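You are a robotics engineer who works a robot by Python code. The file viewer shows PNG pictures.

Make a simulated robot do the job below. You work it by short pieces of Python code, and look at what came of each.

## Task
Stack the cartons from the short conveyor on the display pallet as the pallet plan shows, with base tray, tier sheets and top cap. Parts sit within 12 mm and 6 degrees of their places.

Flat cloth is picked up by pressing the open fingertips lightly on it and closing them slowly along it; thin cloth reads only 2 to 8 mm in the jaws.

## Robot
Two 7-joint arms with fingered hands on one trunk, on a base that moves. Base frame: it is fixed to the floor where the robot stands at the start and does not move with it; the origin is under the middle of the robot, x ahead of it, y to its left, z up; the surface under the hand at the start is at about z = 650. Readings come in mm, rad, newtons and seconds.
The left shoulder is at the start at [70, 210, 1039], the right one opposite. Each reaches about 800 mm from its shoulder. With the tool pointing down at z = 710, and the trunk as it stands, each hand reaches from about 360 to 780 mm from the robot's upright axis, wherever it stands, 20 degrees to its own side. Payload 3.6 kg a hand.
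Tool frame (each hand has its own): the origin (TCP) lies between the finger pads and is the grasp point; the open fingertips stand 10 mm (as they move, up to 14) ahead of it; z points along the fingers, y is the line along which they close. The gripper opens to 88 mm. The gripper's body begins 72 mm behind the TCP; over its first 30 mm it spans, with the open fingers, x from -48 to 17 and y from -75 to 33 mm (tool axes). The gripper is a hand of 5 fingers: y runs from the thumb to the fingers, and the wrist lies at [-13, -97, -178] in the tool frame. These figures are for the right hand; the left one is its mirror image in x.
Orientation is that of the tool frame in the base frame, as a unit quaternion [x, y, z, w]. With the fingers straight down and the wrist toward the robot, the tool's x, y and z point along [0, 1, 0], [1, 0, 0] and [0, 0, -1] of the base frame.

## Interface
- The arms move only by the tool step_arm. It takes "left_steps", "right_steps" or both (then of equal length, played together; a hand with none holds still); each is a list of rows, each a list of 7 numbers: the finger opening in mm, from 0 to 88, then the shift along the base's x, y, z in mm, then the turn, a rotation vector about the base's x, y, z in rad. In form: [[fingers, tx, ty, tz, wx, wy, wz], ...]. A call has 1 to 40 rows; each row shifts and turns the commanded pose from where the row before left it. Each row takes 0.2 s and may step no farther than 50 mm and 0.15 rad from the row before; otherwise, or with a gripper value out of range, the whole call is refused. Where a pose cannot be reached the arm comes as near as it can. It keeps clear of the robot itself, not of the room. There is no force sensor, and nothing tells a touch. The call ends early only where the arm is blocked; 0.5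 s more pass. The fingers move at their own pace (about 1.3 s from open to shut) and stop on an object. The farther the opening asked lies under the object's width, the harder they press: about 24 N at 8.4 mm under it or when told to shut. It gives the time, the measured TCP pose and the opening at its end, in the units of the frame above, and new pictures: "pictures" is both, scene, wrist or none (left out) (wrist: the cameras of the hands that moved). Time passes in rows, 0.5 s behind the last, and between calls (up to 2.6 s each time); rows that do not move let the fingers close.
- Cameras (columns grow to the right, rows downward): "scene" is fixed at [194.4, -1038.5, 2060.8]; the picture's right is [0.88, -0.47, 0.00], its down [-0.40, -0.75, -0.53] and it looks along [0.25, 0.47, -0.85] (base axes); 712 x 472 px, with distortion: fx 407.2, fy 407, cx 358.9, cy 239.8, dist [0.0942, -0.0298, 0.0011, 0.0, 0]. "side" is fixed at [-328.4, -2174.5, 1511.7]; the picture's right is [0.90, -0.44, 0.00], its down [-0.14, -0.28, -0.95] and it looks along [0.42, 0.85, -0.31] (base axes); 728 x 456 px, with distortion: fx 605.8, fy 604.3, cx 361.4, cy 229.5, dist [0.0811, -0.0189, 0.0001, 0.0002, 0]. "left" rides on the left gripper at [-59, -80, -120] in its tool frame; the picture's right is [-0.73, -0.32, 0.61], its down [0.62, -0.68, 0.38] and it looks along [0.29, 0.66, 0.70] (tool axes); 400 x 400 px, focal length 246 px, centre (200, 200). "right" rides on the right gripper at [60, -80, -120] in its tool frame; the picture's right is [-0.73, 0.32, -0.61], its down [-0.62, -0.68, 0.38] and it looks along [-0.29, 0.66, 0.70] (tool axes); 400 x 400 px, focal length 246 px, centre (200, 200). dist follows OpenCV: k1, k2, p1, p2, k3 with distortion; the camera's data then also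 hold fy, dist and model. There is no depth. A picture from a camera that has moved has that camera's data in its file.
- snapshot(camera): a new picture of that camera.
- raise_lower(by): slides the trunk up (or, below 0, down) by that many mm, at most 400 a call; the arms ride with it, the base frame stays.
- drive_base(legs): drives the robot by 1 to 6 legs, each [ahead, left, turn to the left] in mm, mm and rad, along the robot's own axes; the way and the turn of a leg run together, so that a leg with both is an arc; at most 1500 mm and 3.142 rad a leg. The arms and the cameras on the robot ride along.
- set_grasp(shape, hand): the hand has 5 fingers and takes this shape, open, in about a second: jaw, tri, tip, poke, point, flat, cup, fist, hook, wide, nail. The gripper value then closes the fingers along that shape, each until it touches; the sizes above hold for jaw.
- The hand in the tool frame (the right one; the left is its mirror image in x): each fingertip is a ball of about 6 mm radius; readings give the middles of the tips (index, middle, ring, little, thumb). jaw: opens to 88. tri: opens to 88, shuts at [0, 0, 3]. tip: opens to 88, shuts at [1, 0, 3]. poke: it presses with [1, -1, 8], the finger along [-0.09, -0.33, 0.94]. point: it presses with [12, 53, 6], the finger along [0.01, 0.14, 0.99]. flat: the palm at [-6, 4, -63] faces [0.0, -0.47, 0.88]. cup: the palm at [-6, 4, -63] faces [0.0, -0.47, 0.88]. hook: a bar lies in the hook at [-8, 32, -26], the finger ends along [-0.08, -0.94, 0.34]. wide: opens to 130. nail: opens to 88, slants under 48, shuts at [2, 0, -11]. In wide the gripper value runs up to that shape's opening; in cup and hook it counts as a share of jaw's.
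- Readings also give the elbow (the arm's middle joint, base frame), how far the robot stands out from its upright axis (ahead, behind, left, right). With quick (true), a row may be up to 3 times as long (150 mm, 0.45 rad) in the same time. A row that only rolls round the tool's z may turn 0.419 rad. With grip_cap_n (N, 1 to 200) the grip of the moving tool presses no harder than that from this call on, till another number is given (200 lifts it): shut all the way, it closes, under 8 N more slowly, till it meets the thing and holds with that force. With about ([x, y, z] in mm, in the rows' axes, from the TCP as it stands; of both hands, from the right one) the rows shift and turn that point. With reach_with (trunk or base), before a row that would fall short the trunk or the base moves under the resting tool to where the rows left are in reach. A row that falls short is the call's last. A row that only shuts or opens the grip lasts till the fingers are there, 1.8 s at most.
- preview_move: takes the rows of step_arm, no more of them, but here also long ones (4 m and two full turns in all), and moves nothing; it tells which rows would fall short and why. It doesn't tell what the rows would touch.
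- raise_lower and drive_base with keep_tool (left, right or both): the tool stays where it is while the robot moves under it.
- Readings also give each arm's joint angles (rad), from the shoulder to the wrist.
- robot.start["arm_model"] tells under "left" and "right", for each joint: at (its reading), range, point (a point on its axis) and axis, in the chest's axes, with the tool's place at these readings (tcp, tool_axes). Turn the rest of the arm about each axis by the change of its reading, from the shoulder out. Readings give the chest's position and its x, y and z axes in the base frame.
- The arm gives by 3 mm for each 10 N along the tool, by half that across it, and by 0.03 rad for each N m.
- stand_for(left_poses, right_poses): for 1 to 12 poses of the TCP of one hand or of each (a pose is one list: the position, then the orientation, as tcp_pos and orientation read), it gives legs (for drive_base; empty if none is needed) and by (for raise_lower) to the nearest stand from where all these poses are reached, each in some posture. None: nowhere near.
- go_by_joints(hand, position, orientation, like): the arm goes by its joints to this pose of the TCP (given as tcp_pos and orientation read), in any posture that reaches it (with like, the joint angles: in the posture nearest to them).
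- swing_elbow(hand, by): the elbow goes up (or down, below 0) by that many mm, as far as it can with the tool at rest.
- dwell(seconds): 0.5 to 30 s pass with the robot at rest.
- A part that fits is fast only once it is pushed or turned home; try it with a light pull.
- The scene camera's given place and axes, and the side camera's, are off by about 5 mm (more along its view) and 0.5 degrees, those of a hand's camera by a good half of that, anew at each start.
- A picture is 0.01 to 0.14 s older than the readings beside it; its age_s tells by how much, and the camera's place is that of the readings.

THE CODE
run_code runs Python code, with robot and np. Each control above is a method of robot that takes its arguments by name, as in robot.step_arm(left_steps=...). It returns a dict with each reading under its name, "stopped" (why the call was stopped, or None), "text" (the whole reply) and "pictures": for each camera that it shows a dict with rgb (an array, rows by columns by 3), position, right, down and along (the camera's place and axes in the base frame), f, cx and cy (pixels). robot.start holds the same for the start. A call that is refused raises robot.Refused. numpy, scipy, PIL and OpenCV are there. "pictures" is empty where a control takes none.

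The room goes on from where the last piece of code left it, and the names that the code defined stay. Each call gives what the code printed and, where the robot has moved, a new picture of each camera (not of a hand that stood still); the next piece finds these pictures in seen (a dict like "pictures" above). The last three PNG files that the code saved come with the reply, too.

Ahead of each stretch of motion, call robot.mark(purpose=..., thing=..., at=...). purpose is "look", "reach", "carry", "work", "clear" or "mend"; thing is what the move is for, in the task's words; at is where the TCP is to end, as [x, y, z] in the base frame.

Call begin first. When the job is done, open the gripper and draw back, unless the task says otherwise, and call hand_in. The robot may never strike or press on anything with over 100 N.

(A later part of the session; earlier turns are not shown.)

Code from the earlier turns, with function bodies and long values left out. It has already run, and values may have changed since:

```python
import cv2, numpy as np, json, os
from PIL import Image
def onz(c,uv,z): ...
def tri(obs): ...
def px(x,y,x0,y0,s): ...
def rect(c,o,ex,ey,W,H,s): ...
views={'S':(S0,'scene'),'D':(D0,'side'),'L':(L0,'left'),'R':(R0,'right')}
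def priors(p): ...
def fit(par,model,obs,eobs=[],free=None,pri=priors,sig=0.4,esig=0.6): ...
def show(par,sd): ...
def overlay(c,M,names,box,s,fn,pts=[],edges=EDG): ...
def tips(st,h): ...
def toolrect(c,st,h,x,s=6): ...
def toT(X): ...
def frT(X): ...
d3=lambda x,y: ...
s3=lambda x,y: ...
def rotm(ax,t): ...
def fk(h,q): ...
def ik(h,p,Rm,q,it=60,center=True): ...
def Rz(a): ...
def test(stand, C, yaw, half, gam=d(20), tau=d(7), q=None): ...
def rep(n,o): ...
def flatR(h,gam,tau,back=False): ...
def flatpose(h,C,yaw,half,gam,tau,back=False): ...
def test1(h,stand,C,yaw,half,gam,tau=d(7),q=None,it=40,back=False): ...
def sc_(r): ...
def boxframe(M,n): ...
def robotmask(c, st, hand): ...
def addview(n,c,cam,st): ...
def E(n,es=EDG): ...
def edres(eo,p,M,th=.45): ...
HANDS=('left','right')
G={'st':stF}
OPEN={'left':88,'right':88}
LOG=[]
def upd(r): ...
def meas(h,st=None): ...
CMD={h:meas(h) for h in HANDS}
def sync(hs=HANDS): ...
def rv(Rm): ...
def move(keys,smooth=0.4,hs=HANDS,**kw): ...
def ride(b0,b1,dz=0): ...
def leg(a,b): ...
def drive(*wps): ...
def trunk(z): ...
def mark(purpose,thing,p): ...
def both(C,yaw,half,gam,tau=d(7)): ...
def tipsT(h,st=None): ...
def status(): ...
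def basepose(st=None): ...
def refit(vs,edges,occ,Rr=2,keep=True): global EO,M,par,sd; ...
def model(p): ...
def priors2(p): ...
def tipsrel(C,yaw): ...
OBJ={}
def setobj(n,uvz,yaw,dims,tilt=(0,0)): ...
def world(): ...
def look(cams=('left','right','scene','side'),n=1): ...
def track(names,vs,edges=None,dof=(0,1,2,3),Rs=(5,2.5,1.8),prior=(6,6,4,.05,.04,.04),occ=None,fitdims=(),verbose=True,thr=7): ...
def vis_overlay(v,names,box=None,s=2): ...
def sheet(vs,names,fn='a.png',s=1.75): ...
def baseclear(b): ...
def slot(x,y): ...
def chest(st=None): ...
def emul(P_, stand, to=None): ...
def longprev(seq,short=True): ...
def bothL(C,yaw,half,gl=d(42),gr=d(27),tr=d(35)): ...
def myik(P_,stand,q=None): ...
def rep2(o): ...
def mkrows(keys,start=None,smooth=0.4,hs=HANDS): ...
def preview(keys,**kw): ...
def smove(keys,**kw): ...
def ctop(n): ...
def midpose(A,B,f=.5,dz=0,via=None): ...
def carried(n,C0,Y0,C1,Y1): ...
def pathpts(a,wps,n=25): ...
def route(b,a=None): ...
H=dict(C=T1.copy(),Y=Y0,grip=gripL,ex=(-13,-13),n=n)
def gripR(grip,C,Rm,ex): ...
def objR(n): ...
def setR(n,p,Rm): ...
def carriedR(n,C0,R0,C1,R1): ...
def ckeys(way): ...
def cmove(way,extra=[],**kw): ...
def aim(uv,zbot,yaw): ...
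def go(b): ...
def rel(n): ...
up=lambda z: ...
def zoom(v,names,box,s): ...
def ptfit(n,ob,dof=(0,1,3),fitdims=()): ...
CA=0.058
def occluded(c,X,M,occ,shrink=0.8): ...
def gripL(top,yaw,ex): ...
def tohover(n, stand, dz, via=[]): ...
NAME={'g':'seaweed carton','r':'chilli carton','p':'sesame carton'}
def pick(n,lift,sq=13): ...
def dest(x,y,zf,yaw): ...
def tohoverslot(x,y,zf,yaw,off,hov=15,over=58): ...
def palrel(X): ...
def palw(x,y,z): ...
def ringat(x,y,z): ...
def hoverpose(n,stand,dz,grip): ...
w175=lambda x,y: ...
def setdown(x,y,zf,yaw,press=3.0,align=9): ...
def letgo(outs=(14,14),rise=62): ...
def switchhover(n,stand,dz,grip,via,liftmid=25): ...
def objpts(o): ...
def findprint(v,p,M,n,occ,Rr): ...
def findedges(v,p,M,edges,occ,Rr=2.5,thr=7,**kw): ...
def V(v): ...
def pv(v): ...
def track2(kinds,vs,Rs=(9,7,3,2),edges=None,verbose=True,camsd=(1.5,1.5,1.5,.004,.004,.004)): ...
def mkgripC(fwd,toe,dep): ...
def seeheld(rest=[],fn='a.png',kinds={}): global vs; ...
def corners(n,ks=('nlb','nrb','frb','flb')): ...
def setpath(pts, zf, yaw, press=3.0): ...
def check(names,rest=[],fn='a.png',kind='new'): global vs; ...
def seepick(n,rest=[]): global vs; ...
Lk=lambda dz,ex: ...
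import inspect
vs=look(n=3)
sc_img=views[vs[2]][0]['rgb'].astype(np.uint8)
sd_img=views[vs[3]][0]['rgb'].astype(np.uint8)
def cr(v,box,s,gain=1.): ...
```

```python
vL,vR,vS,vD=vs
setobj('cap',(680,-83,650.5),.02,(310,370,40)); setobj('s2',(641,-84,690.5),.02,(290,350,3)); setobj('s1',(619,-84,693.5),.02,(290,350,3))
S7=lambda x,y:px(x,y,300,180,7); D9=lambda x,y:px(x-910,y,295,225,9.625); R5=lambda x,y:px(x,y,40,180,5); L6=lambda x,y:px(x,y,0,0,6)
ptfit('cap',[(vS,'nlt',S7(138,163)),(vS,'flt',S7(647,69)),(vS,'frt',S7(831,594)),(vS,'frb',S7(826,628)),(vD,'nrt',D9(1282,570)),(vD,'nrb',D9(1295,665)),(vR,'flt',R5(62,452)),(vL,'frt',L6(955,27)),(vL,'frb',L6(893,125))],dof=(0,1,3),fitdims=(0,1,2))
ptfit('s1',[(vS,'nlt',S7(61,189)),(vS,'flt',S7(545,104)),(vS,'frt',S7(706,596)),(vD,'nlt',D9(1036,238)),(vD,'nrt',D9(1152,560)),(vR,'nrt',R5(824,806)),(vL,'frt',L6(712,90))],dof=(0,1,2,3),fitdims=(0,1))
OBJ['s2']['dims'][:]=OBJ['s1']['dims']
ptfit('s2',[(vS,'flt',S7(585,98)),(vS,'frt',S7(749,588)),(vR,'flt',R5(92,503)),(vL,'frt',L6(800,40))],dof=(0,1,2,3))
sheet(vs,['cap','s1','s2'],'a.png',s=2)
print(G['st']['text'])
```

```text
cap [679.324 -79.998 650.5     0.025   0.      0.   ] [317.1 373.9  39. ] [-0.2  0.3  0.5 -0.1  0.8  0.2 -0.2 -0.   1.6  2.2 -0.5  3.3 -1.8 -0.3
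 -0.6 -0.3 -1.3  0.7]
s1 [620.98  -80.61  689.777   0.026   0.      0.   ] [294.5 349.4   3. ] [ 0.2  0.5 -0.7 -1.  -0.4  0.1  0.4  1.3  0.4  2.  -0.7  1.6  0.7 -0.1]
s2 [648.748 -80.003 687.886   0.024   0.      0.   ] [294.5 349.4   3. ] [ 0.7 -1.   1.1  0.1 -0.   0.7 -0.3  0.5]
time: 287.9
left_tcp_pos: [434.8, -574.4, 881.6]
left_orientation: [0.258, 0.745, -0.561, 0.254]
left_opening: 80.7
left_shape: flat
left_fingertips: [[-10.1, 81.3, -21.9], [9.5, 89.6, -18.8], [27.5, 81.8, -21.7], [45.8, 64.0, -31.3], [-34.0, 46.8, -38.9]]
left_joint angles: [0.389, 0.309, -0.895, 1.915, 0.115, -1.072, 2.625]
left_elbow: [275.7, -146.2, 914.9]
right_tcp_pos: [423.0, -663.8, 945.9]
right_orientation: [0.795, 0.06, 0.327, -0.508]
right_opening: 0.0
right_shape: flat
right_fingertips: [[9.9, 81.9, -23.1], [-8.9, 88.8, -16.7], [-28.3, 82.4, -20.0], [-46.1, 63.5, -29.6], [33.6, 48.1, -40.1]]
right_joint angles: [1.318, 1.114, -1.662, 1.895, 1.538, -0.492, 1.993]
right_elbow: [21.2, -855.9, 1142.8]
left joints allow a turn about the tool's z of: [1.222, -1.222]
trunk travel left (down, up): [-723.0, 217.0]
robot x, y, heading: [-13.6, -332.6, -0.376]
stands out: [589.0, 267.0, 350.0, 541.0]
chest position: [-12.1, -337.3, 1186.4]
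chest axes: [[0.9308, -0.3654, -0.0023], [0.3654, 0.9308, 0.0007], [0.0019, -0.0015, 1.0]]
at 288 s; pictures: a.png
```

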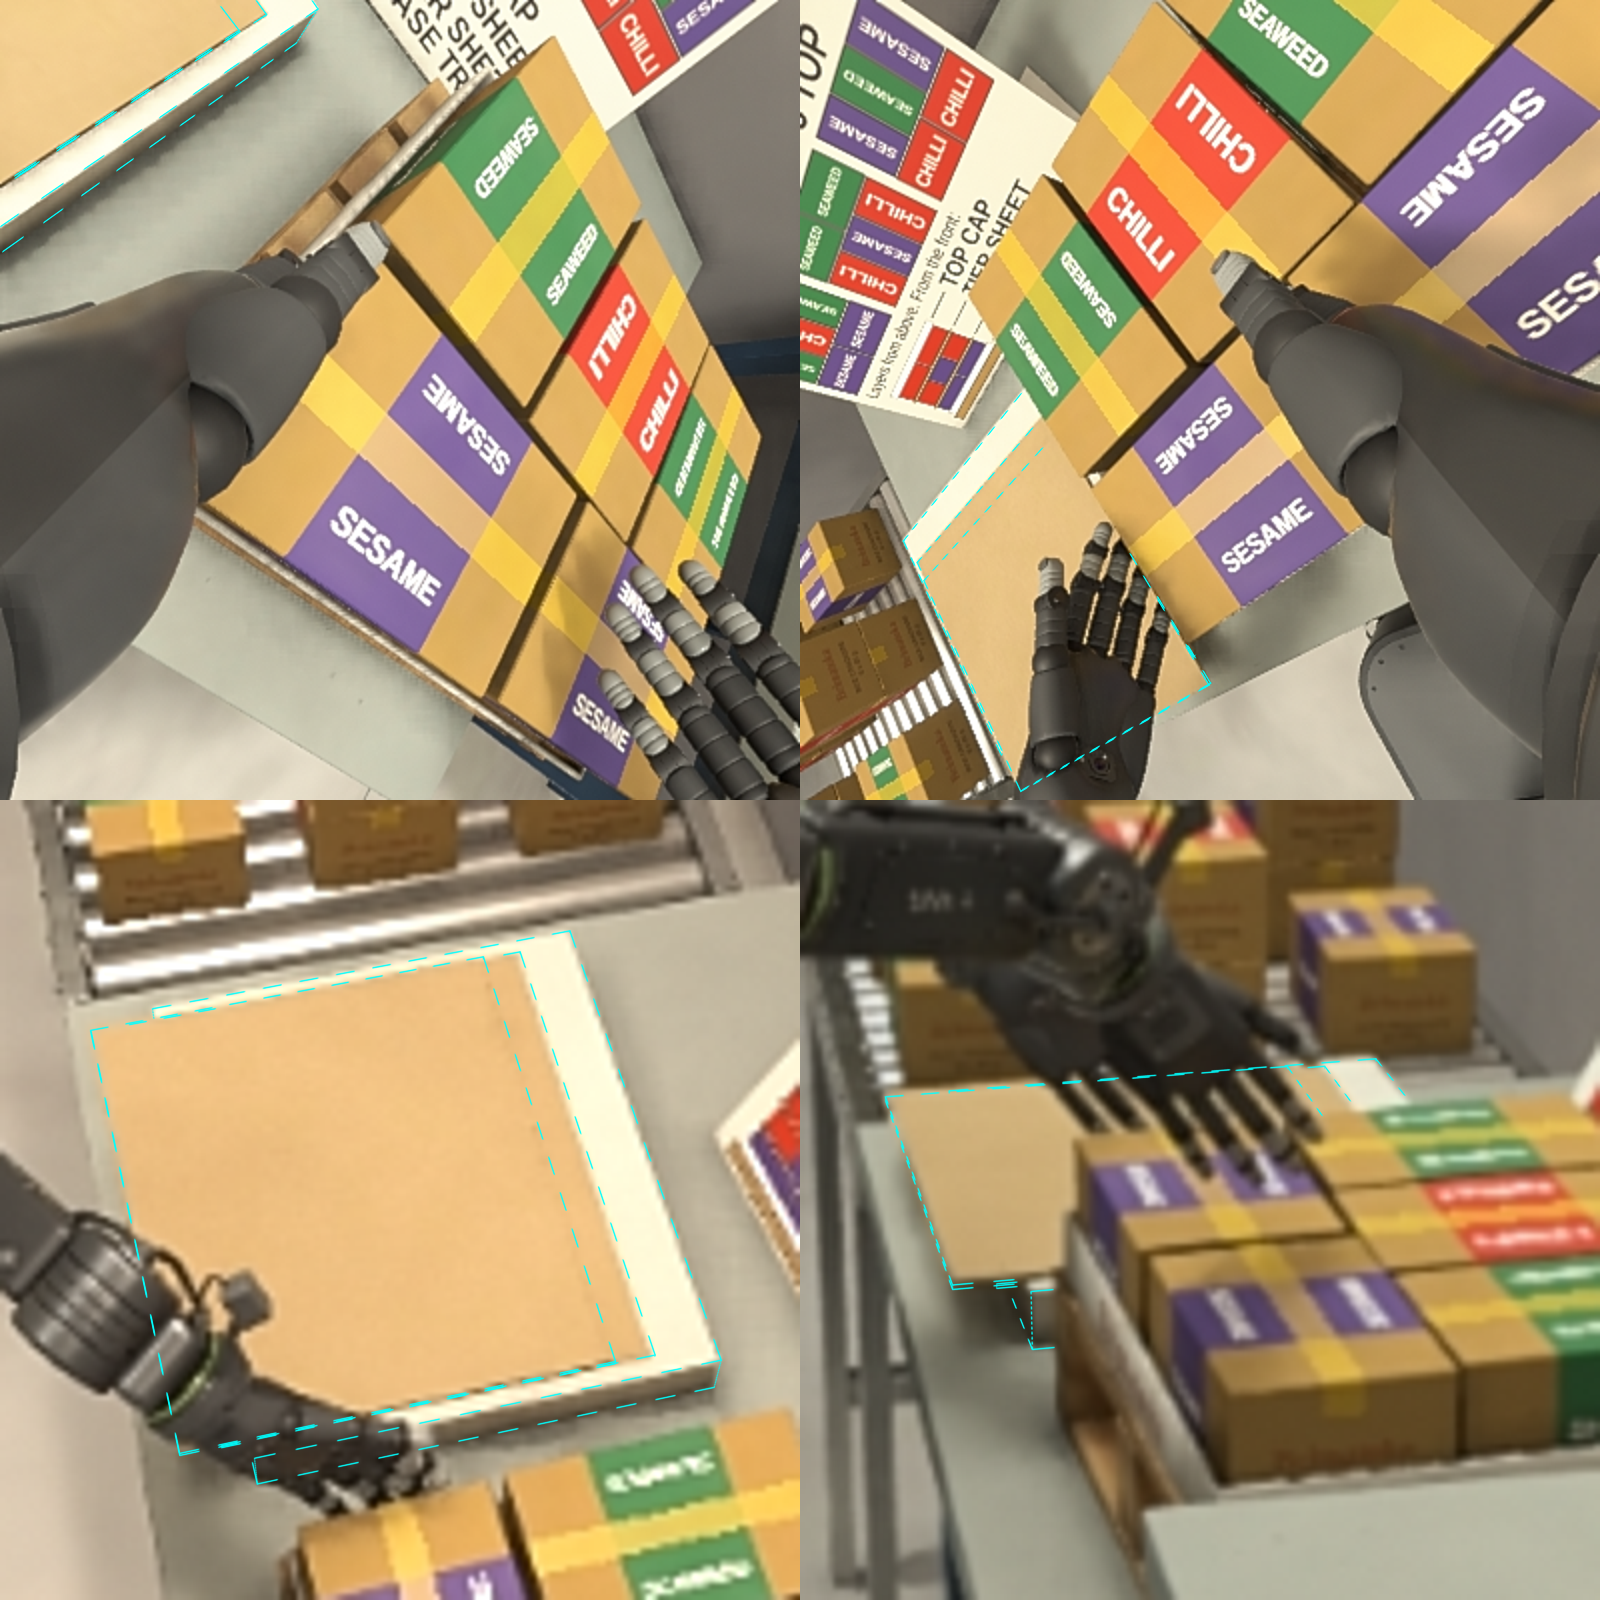

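```python
R0J=np.c_[[0,1,0],[0,0,1],[1,0,0]].astype(float)
def mkpinch(half,toe=0.):
    def grip(E,yaw,ex,pitch=0.):   # E: the point midway between the two pinches; ex: unused spread
        o={}
        for h in HANDS:
            s=1 if h=='right' else -1; Rm=Rz(yaw)@rotm((0,1,0),-pitch)@Rz(s*toe)@R0J
            o[h]=(np.array(E,float)+Rz(yaw)@[0,-s*half,0]-Rm@[0,-.5,3],Rm)
        return o
    return grip
QP={h:np.array([0.2,0.5,-0.4,1.7,1.2,-0.6,0.8]) for h in HANDS}
def edgept(n,dep):
    x=OBJ[n]['x']; return x[:3]+objR(n)@[-OBJ[n]['dims'][0]/2+dep,0,OBJ[n]['dims'][2]/2]
E0=edgept('s1',15); E1=np.r_[slot(-147-23+15,0),836]; print(E0,E1)
import itertools
res=[]
for half in (90,110):
  pg=mkpinch(half)
  for su,sv,sz in itertools.product((-100,-50,0,50),(-360,-320,-280),(850,900,950,1000)):
    st=(su,sv,0,sz); q=QP; mg=[]; er=[]
    for P_ in (pg(E0,.026,0,0),pg(E0+up(190),.026,0,.1),pg(E1+up(40),CA,0,.1),pg(E1,CA,0,.08)):
        o=myik(P_,st,q); q={h:o[h][0] for h in HANDS}; mg.append(min(o[h][2].min() for h in HANDS)); er.append(max(o[h][1] for h in HANDS))
    res.append((max(er),min(mg),half,st))
for r in sorted(res,key=lambda r:(r[0]>1,-r[1]))[:14]: print(np.round(r[:2],2),r[2:])
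```

```text
[488.8 -84.  691.3] [ 540.8 -565.8  836. ]
[0.  0.2] (110, (50, -320, 0, 950))
[0.  0.2] (110, (0, -320, 0, 950))
[0.  0.2] (110, (0, -320, 0, 900))
[0.  0.2] (110, (-50, -320, 0, 900))
[0.  0.1] (110, (-50, -320, 0, 850))
[0.  0.1] (110, (0, -320, 0, 850))
[0.  0.1] (110, (50, -320, 0, 900))
[0.  0.1] (110, (50, -320, 0, 1000))
[0.  0.1] (110, (50, -360, 0, 900))
[0.  0.1] (110, (0, -360, 0, 850))
[0.  0.1] (90, (50, -320, 0, 950))
[0.  0.1] (110, (-100, -320, 0, 850))
[0.  0.1] (110, (-50, -320, 0, 950))
[0.  0.1] (110, (-100, -320, 0, 900))
at 288 s; pictures: none, as the robot has not moved
```

```python
np.set_printoptions(precision=2,suppress=True,linewidth=200)
for half,st in ((110,(0,-320,0,930)),(110,(50,-320,0,950)),(130,(30,-320,0,940))):
    pg=mkpinch(half); q=QP; print(half,st)
    for P_ in (pg(E0,.026,0,0),pg(E0+up(190),.026,0,.1),pg((E0+E1)/2+up(120),.04,0,.1),pg(E1+up(40),CA,0,.1),pg(E1,CA,0,.08),pg(E1,CA,0,-.3)):
        o=myik(P_,st,q); q={h:o[h][0] for h in HANDS}; rep2(o)
print([ (l['time'],l['chest position'][2]) for l in LOG if 'chest position' in l][:14])
```

```text
110 (0, -320, 0, 930)
l err 0.0 mg 0.62(j2) q [-0.25  0.22  0.25  1.72  0.04  0.71  0.29] elb [  23.  285. -296.] wr [ 305.  354. -335.] | r err 0.0 mg 0.19(j2) q [ 0.18 -0.22 -0.91  1.23  0.79  1.1  -1.07] elb [ 137. -122. -287.] wr [ 311.  109. -335.]
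l err 0.0 mg 0.34(j4) q [-0.14  0.32  0.35  2.18  0.13  0.21  0.32] elb [  54.  316. -289.] wr [ 315.  354. -163.] | r err 0.0 mg 0.26(j2) q [ 0.43 -0.15 -1.04  1.7   1.29  0.97 -1.66] elb [ 207. -140. -265.] wr [ 322.  109. -163.]
l err 0.0 mg 0.19(j2) q [-0.04 -0.21 -0.23  2.17  0.25  0.18 -0.59] elb [  84.  139. -299.] wr [ 340.  111. -160.] | r err 0.0 mg 0.35(j4) q [ 0.21  0.41 -0.57  2.16  1.5   0.66 -1.43] elb [ 153. -318. -275.] wr [ 349. -134. -160.]
l err 0.0 mg 0.17(j2) q [ 0.54 -0.23 -1.02  1.46  1.27  1.05 -1.59] elb [ 232.  117. -243.] wr [ 364. -133. -168.] | r err 0.0 mg 0.59(j4) q [-0.01  0.91 -0.09  1.92  1.25  0.66 -0.45] elb [  95. -451. -189.] wr [ 378. -378. -168.]
l err 0.0 mg 0.17(j2) q [ 0.48 -0.23 -1.01  1.39  1.18  1.08 -1.48] elb [ 218.  117. -252.] wr [ 361. -133. -204.] | r err 0.0 mg 0.66(j4) q [-0.04  0.83 -0.09  1.85  1.08  0.67 -0.34] elb [  88. -434. -209.] wr [ 376. -378. -205.]
l err 0.0 mg 0.13(j2) q [ 0.48 -0.27 -1.    1.61  1.72  1.1  -1.98] elb [ 215.  106. -249.] wr [ 333. -135. -133.] | r err 0.0 mg 0.43(j4) q [ 0.01  0.38  0.37  2.08  1.05 -0.33 -0.53] elb [  99. -332. -280.] wr [ 347. -380. -133.]
110 (50, -320, 0, 950)
l err 0.0 mg 0.60(j6) q [-0.39  0.21  0.27  1.76  0.07  0.81  0.27] elb [ -20.  282. -286.] wr [ 255.  354. -355.] | r err 0.0 mg 0.20(j2) q [ 0.03 -0.21 -0.92  1.28  0.67  1.14 -1.05] elb [  95. -124. -294.] wr [ 261.  109. -355.]
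l err 0.0 mg 0.24(j4) q [-0.35  0.28  0.41  2.27  0.19  0.32  0.29] elb [  -6.  308. -283.] wr [ 265.  354. -183.] | r err 0.0 mg 0.26(j2) q [ 0.26 -0.14 -1.08  1.79  1.14  0.96 -1.66] elb [ 158. -140. -286.] wr [ 272.  109. -183.]
l err 0.0 mg 0.23(j4) q [-0.22 -0.13 -0.31  2.28  0.38  0.28 -0.72] elb [  28.  162. -302.] wr [ 290.  111. -180.] | r err 0.0 mg 0.24(j4) q [ 0.03  0.43 -0.58  2.28  1.35  0.69 -1.38] elb [ 101. -323. -284.] wr [ 299. -134. -180.]
l err 0.0 mg 0.18(j2) q [ 0.37 -0.22 -1.05  1.58  1.14  1.05 -1.61] elb [ 188.  119. -268.] wr [ 314. -133. -188.] | r err 0.0 mg 0.47(j4) q [-0.27  0.88  0.07  2.04  1.17  0.7  -0.41] elb [  44. -448. -193.] wr [ 328. -378. -188.]
l err 0.0 mg 0.18(j2) q [ 0.31 -0.22 -1.04  1.5   1.06  1.08 -1.5 ] elb [ 173.  120. -274.] wr [ 311. -133. -224.] | r err 0.0 mg 0.55(j4) q [-0.28  0.78  0.06  1.96  0.96  0.7  -0.27] elb [  37. -426. -217.] wr [ 326. -378. -225.]
l err 0.0 mg 0.13(j2) q [ 0.29 -0.27 -1.05  1.72  1.58  1.08 -1.99] elb [ 166.  105. -272.] wr [ 283. -135. -153.] | r err 0.0 mg 0.32(j4) q [-0.22  0.41  0.43  2.2   1.21 -0.22 -0.62] elb [  34. -342. -275.] wr [ 297. -380. -153.]
130 (30, -320, 0, 940)
l err 0.0 mg 0.64(j6) q [-0.33  0.24  0.3   1.72  0.06  0.77  0.32] elb [  -1.  293. -289.] wr [ 274.  374. -345.] | r err 0.0 mg 0.24(j2) q [ 0.05 -0.17 -0.88  1.34  0.7   1.07 -1.04] elb [ 102. -137. -297.] wr [ 282.   89. -345.]
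l err 0.0 mg 0.31(j4) q [-0.27  0.34  0.43  2.21  0.16  0.29  0.37] elb [  18.  323. -283.] wr [ 285.  374. -173.] | r err 0.0 mg 0.30(j2) q [ 0.3  -0.1  -1.03  1.83  1.21  0.92 -1.67] elb [ 173. -154. -284.] wr [ 292.   89. -173.]
l err 0.0 mg 0.25(j2) q [-0.16 -0.16 -0.22  2.27  0.22  0.2  -0.51] elb [  49.  157. -303.] wr [ 309.  131. -170.] | r err 0.0 mg 0.26(j4) q [ 0.08  0.47 -0.52  2.25  1.43  0.66 -1.37] elb [ 116. -334. -277.] wr [ 320. -154. -170.]
l err 0.0 mg 0.22(j2) q [ 0.4  -0.18 -1.    1.62  1.19  1.   -1.62] elb [ 200.  132. -267.] wr [ 332. -113. -178.] | r err 0.0 mg 0.56(j4) q [-0.19  0.93  0.05  1.95  1.17  0.69 -0.35] elb [  62. -455. -185.] wr [ 349. -398. -178.]
l err 0.0 mg 0.23(j2) q [ 0.35 -0.17 -1.    1.54  1.12  1.04 -1.51] elb [ 186.  134. -274.] wr [ 330. -113. -214.] | r err 0.0 mg 0.63(j4) q [-0.19  0.83  0.04  1.88  0.99  0.69 -0.23] elb [  57. -436. -208.] wr [ 347. -398. -215.]
l err 0.0 mg 0.18(j2) q [ 0.34 -0.22 -1.    1.76  1.66  1.06 -2.02] elb [ 181.  119. -271.] wr [ 302. -115. -143.] | r err 0.0 mg 0.40(j4) q [-0.15  0.49  0.42  2.11  1.24 -0.21 -0.59] elb [  55. -363. -266.] wr [ 318. -400. -143.]
[(6.3, 1040.0), (8.1, 1149.2), (14.1, 1149.5), (16.3, 1148.9), (21.1, 1147.5), (22.7, 1149.4), (25.5, 1148.9), (31.3, 1150.2), (36.0, 1149.6), (37.1, 1181.2), (39.7, 1181.3), (42.3, 1182.0), (72.7, 1181.5), (75.8, 1182.1)]
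at 288 s; pictures: none, as the robot has not moved
```

```python
pg=mkpinch(120); STS=(10,-320,0,930)
pre=pg(E0+[-58,0,4],.026,0,-.12)
seq=[pre,pg(E0,.026,0,-.08),pg(E0+up(30),.026,0,.1),pg(E0+[0,-40,175],.026,0,.1),pg((E0+E1)/2+up(120),.04,0,.1),pg(E1+up(40),CA,0,.1),pg(E1,CA,0,.08),pg(E1+[-25,0,0],CA,0,-.1),pg(E1+[0,0,-10],CA,0,-.3)]
lift={'left':Lk(45,14)['left'],'right':CMD['right']}
es=[emul(k,STS) for k in seq]
print(es[0])
r=longprev([lift,midpose(lift,es[0],.5,20)]+es)
```

```text
{'left': (array([527.9 , -12.31, 952.53]), array([[ 0.07,  0.12,  0.99],
       [ 1.  , -0.01, -0.07],
       [ 0.  ,  0.99, -0.12]])), 'right': (array([ 511.53, -251.75,  952.53]), array([[ 0.07,  0.12,  0.99],
       [ 1.  , -0.01, -0.07],
       [ 0.  ,  0.99, -0.12]]))}
left hand would fall short: row 8, 9, 10 (row 8: the arm would meet the other arm; short by 140.0 mm and 0.0 rad; another posture of the arm reaches the last pose; with reach_with the robot looks for a place from which the rows are in reach)
at 288 s; pictures: scene, side
```

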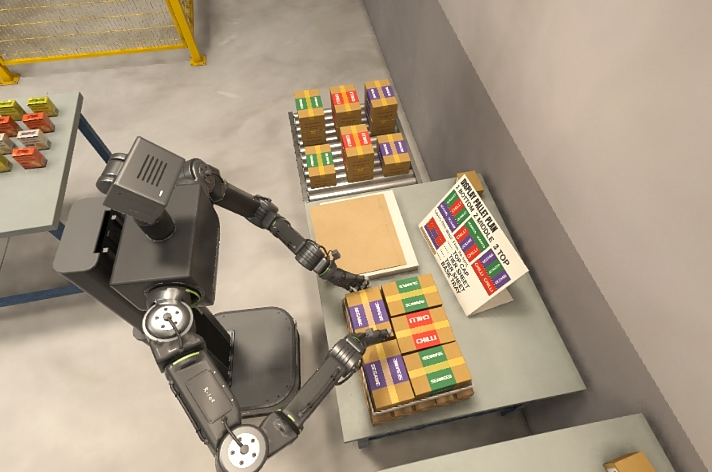

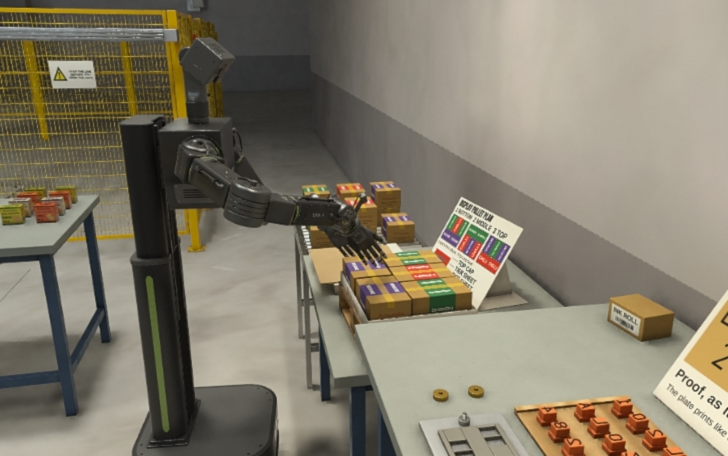

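```python
def subdiv(seq,step=70):
    out=[seq[0]]
    for a,b in zip(seq,seq[1:]):
        m=int(np.ceil(max(np.linalg.norm(a[h][0]-b[h][0]) for h in HANDS)/step))
        out+=[midpose(a,b,i/max(m,1)) for i in range(1,max(m,1)+1)]
    return out
sq_=subdiv([lift,midpose(lift,es[0],.5,20)]+es); print(len(sq_))
r=longprev(sq_)
```

```text
22
left hand would fall short: row 17, 18, 19, 20 (row 17: the arm would meet the other arm; short by 13.0 mm and 0.0 rad; another posture of the arm reaches the last pose; with reach_with the robot looks for a place from which the rows are in reach)
at 288 s; pictures: scene, side
```

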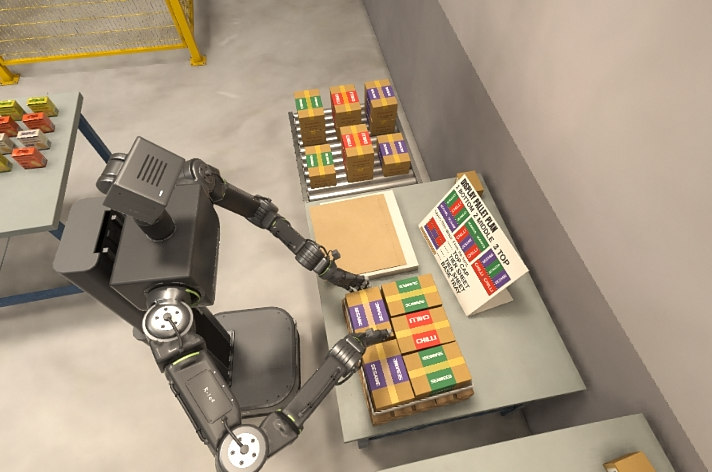

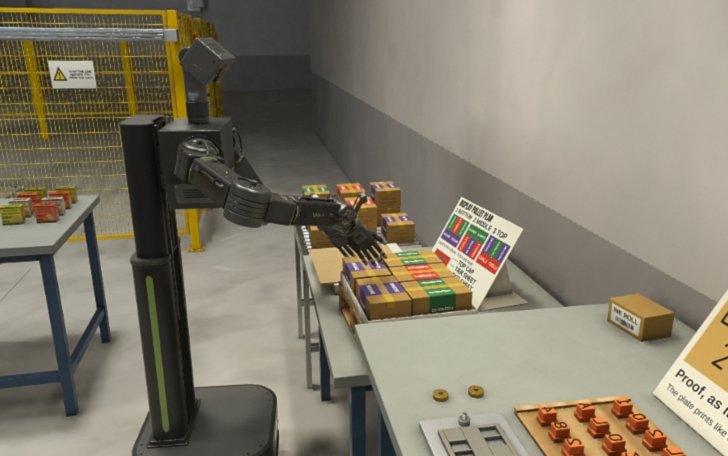

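```python
for half,STS in ((120,(10,-320,0,930)),(135,(10,-330,0,930)),(145,(10,-330,0,930))):
    pg=mkpinch(half)
    pre=pg(E0+[-58,0,4],.026,0,-.12)
    seq=[pre,pg(E0,.026,0,-.08),pg(E0+up(30),.026,0,.1),pg(E0+[0,-40,175],.026,0,.1),pg((E0+E1)/2+up(120),.04,0,.1),pg(E1+up(40),CA,0,.1),pg(E1,CA,0,.08),pg(E1+[-25,0,0],CA,0,-.1),pg(E1+[0,0,-10],CA,0,-.3)]
    es=[emul(k,STS) for k in seq]
    sq_=subdiv([lift,midpose(lift,es[0],.5,20)]+es,38); print(half,len(sq_))
    r=longprev(sq_)
```

```text
120 37
left hand would fall short: row 30, 31, 32, 33, 34, 35 (row 30: the arm would meet the other arm; short by 34.0 mm and 0.0 rad; another posture of the arm reaches the last pose; with reach_with the robot looks for a place from which the rows are in reach)
135 37
left hand would fall short: row 31, 32, 33, 34, 35 (row 31: the arm would meet the other arm; short by 31.0 mm and 0.0 rad; another posture of the arm reaches the last pose; with reach_with the robot looks for a place from which the rows are in reach)
145 37
left hand would fall short: row 31, 32, 33 (row 31: the arm would meet the other arm; short by 16.0 mm and 0.0 rad; another posture of the arm reaches the last pose; with reach_with the robot looks for a place from which the rows are in reach)
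at 288 s; pictures: scene, side
```

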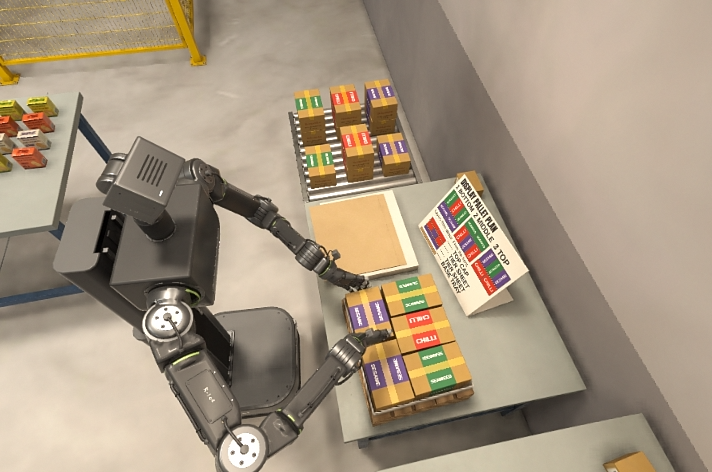

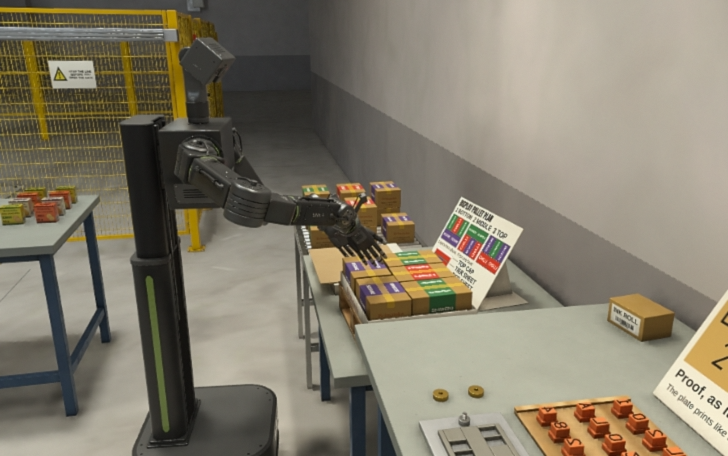

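```python
for half,STS in ((135,(-40,-340,0,920)),(135,(-10,-360,0,930)),(145,(-30,-350,0,920)),(135,(-70,-330,0,880))):
    pg=mkpinch(half)
    pre=pg(E0+[-58,0,4],.026,0,-.12)
    seq=[pre,pg(E0,.026,0,-.08),pg(E0+up(30),.026,0,.1),pg(E0+[0,-40,175],.026,0,.1),pg((E0+E1)/2+up(120),.04,0,.1),pg(E1+up(40),CA,0,.1),pg(E1,CA,0,.08),pg(E1+[-25,0,0],CA,0,-.1),pg(E1+[0,0,-10],CA,0,-.3)]
    es=[emul(k,STS) for k in seq]
    sq_=subdiv([lift,midpose(lift,es[0],.5,20)]+es,42); print(half,STS,len(sq_))
    r=longprev(sq_)
```

```text
135 (-40, -340, 0, 920) 34
left hand would fall short: row 29, 30, 31, 32, 33 (row 29: the arm would meet the other arm; short by 19.0 mm and 0.0 rad; another posture of the arm reaches the last pose; with reach_with the robot looks for a place from which the rows are in reach)
135 (-10, -360, 0, 930) 34
left hand would fall short: row 30, 31, 32, 33 (row 30: the arm would meet the other arm; short by 26.0 mm and 0.0 rad; another posture of the arm reaches the last pose; with reach_with the robot looks for a place from which the rows are in reach)
145 (-30, -350, 0, 920) 34
left hand would fall short: row 30, 31, 32, 33 (row 30: the arm would meet the other arm; short by 31.0 mm and 0.0 rad; another posture of the arm reaches the last pose; with reach_with the robot looks for a place from which the rows are in reach)
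135 (-70, -330, 0, 880) 33
left hand would fall short: row 27, 28, 29, 30, 31, 32 (row 27: the arm would meet the other arm; short by 5.0 mm and 0.0 rad; another posture of the arm reaches the last pose; with reach_with the robot looks for a place from which the rows are in reach)
right hand would fall short: row 7, 8, 9, 10, 11, 12, 13, 14, 15, 16, 17, 18, 19, 20, 21, 22, 23, 24, 25, 26, 27, 28, 29, 30, 31, 32 (row 7: joint 6, 7 at its end (1 is at the shoulder); short by 18.0 mm and 0.157 rad; another posture of the arm reaches the last pose; with reach_with the robot looks for a place from which the rows are in reach)
at 288 s; pictures: scene, side
```

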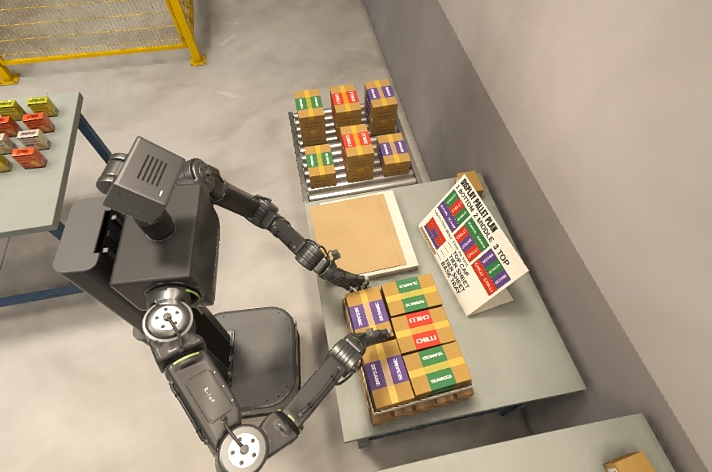

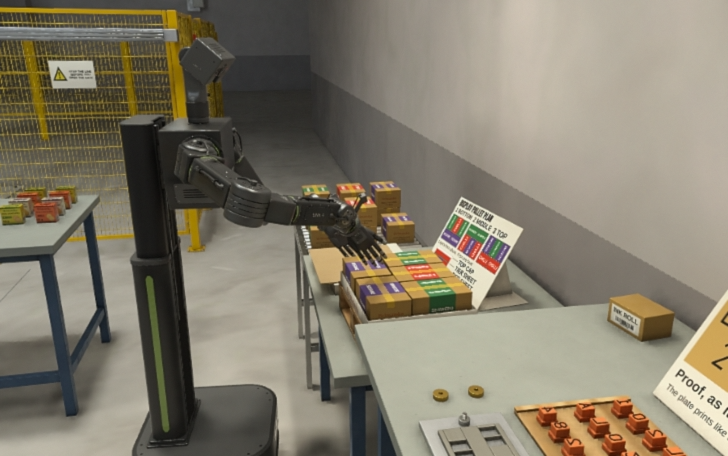

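```python
sh=lambda P_,dv:{h:(v[0]+np.array(dv,float),v[1]) for h,v in P_.items()}
base_={'left':(lift['left'][0]+[0,40,10],lift['left'][1]),'right':CMD['right']}
r=longprev(subdiv([base_,sh(base_,[0,-200,0])],30))
half=125; pg=mkpinch(half); SA=(20,-200,0,940); SB=(60,-480,0.03,940)
pre=pg(E0+[-58,0,4],.026,0,-.12)
esA=[emul(k,SA) for k in [pre,pg(E0,.026,0,-.08),pg(E0+up(30),.026,0,.1)]]
esB=[emul(k,SB) for k in [pg(E1+up(50),CA,0,.1),pg(E1,CA,0,.08),pg(E1+[-25,0,0],CA,0,-.1),pg(E1+[0,0,-10],CA,0,-.3)]]
sq_=subdiv([lift,midpose(lift,esA[0],.5,20)]+esA+esB,42); print(len(sq_)); r=longprev(sq_)
```

```text
every row is in reach
23
every row is in reach
at 288 s; pictures: scene, side
```

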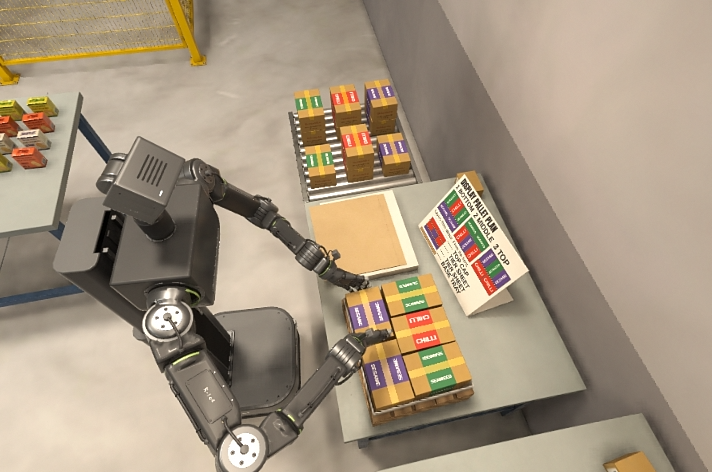

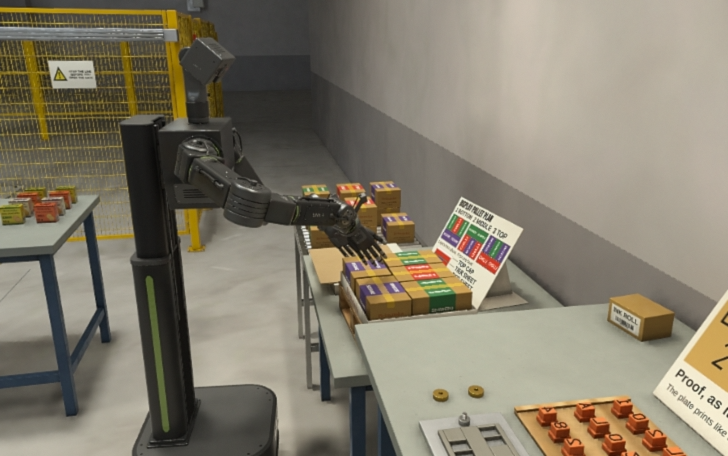

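```python
NAME['s']='tier sheet'
mark('clear','sesame carton',Lk(45,14)['left'][0])
smove([(Lk(2,6),40),(Lk(45,14),140)],hs=('left',))
mark('reach','tier sheet',pg(E0,.026,0,-.08)['right'][0])
for h in HANDS: upd(robot.set_grasp(shape='jaw',hand=h)); OPEN[h]=88
wo=lambda P_,o:{h:(v[0],v[1],o) for h,v in P_.items()}
tgt=emul(pg(E0+[-52,0,4],.026,0,-.12),SA)
smove([(wo(midpose(CMD,tgt,.5,22),58),230),(wo(tgt,30),230)])
H.update(n=None)
drive(SA[:3]); status()
vs=look(); sheet(vs,['cap','s1','s2'],'a.png',s=2)
```

```text
rows 6 every row is in reach
rows 19 every row is in reach
base [  21.497 -201.915   -0.003] t 299.3
t 299.3 chest z 1187.4
left tcp [434.26  37.38 941.4 ] dev [-1.12  3.82 -1.23] rot [ 0.004  0.009 -0.002] q [-0.26  0.92 -0.68  2.07 -1.87 -1.2   2.24] elb [ 60.31 240.2  985.4 ] open 30.9
right tcp [ 438.23 -216.5   944.3 ] dev [-2.91 -0.13  1.67] rot [ 0.003 -0.     0.007] q [ 0.09  0.37 -1.14  1.89 -1.9  -1.19  1.79] elb [ 129.11 -498.95  896.6 ] open 31.9
at 299 s; pictures: scene, right, left, side, a.png
```

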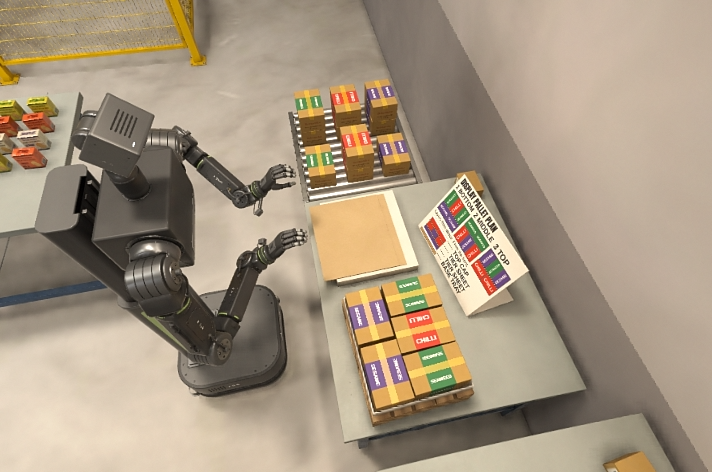

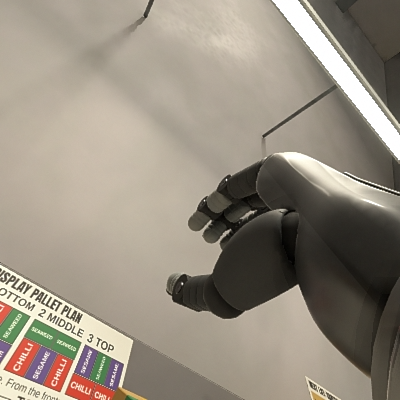

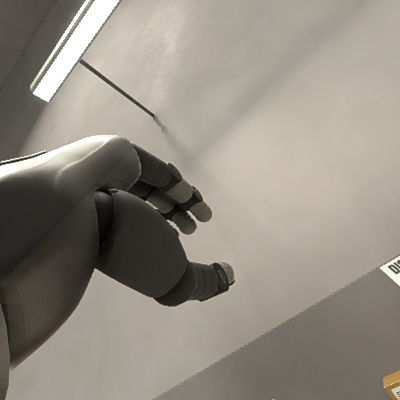

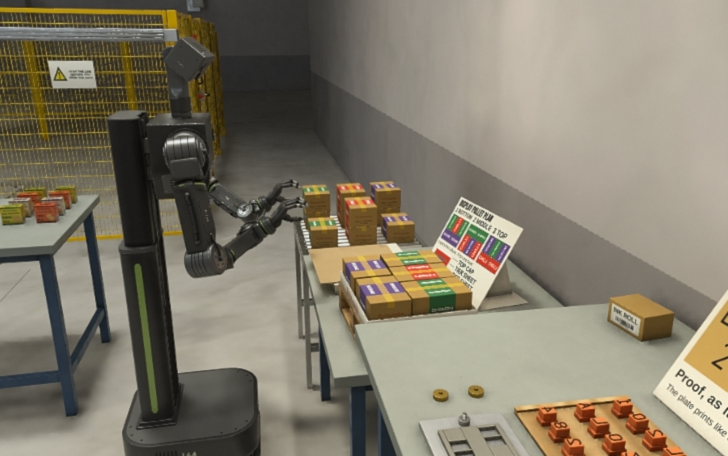

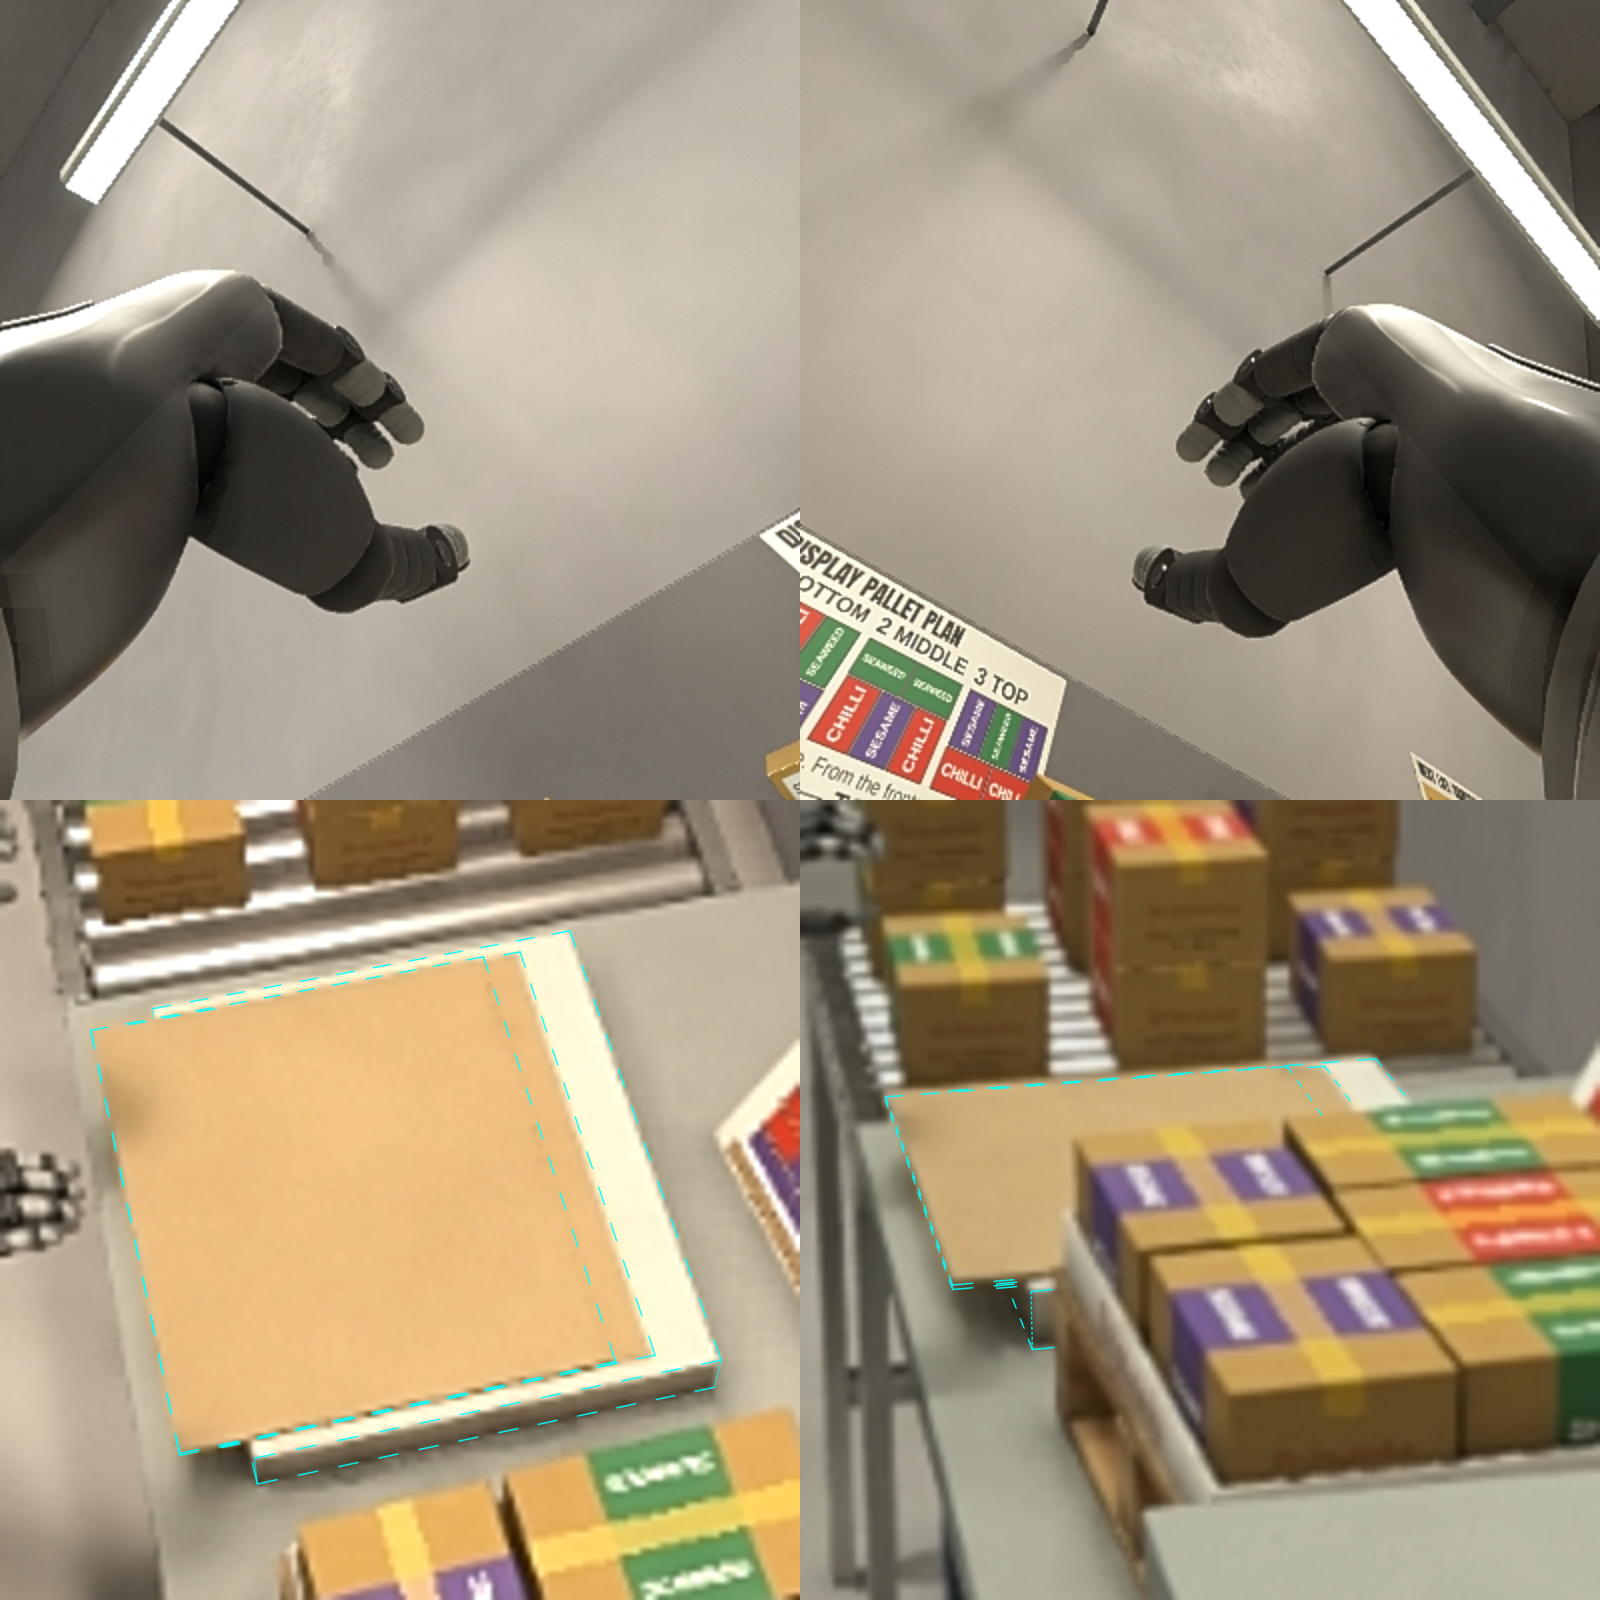

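```python
trunk(G['st']['chest position'][2]-246); status()
print([ (h,tipsT(h).round(1).tolist()) for h in HANDS])
vs=look(); sheet(vs,['cap','s1','s2','tab'],'a.png',s=2)
```

```text
t 303.0 chest z 941.3
left tcp [432.95  37.63 695.4 ] dev [-2.44  4.06 -1.23] rot [ 0.003  0.008 -0.003] q [-0.26  0.92 -0.68  2.07 -1.87 -1.2   2.24] elb [ 58.07 241.84 740.3 ] open 30.9
right tcp [ 438.4  -216.35  698.  ] dev [-2.75  0.03  1.37] rot [0.003 0.001 0.005] q [ 0.09  0.37 -1.14  1.89 -1.9  -1.19  1.79] elb [ 128.38 -498.22  647.6 ] open 31.7
[('left', [[438.6, 32.7, 716.2], [437.8, 46.4, 716.3], [435.0, 60.6, 717.3], [425.2, 73.5, 719.4], [431.7, 37.5, 674.2]]), ('right', [[444.4, -211.3, 719.2], [444.3, -225.6, 718.2], [441.6, -238.6, 719.3], [431.6, -252.3, 722.1], [437.4, -216.0, 676.0]])]
at 303 s; pictures: scene, right, left, side, a.png
```

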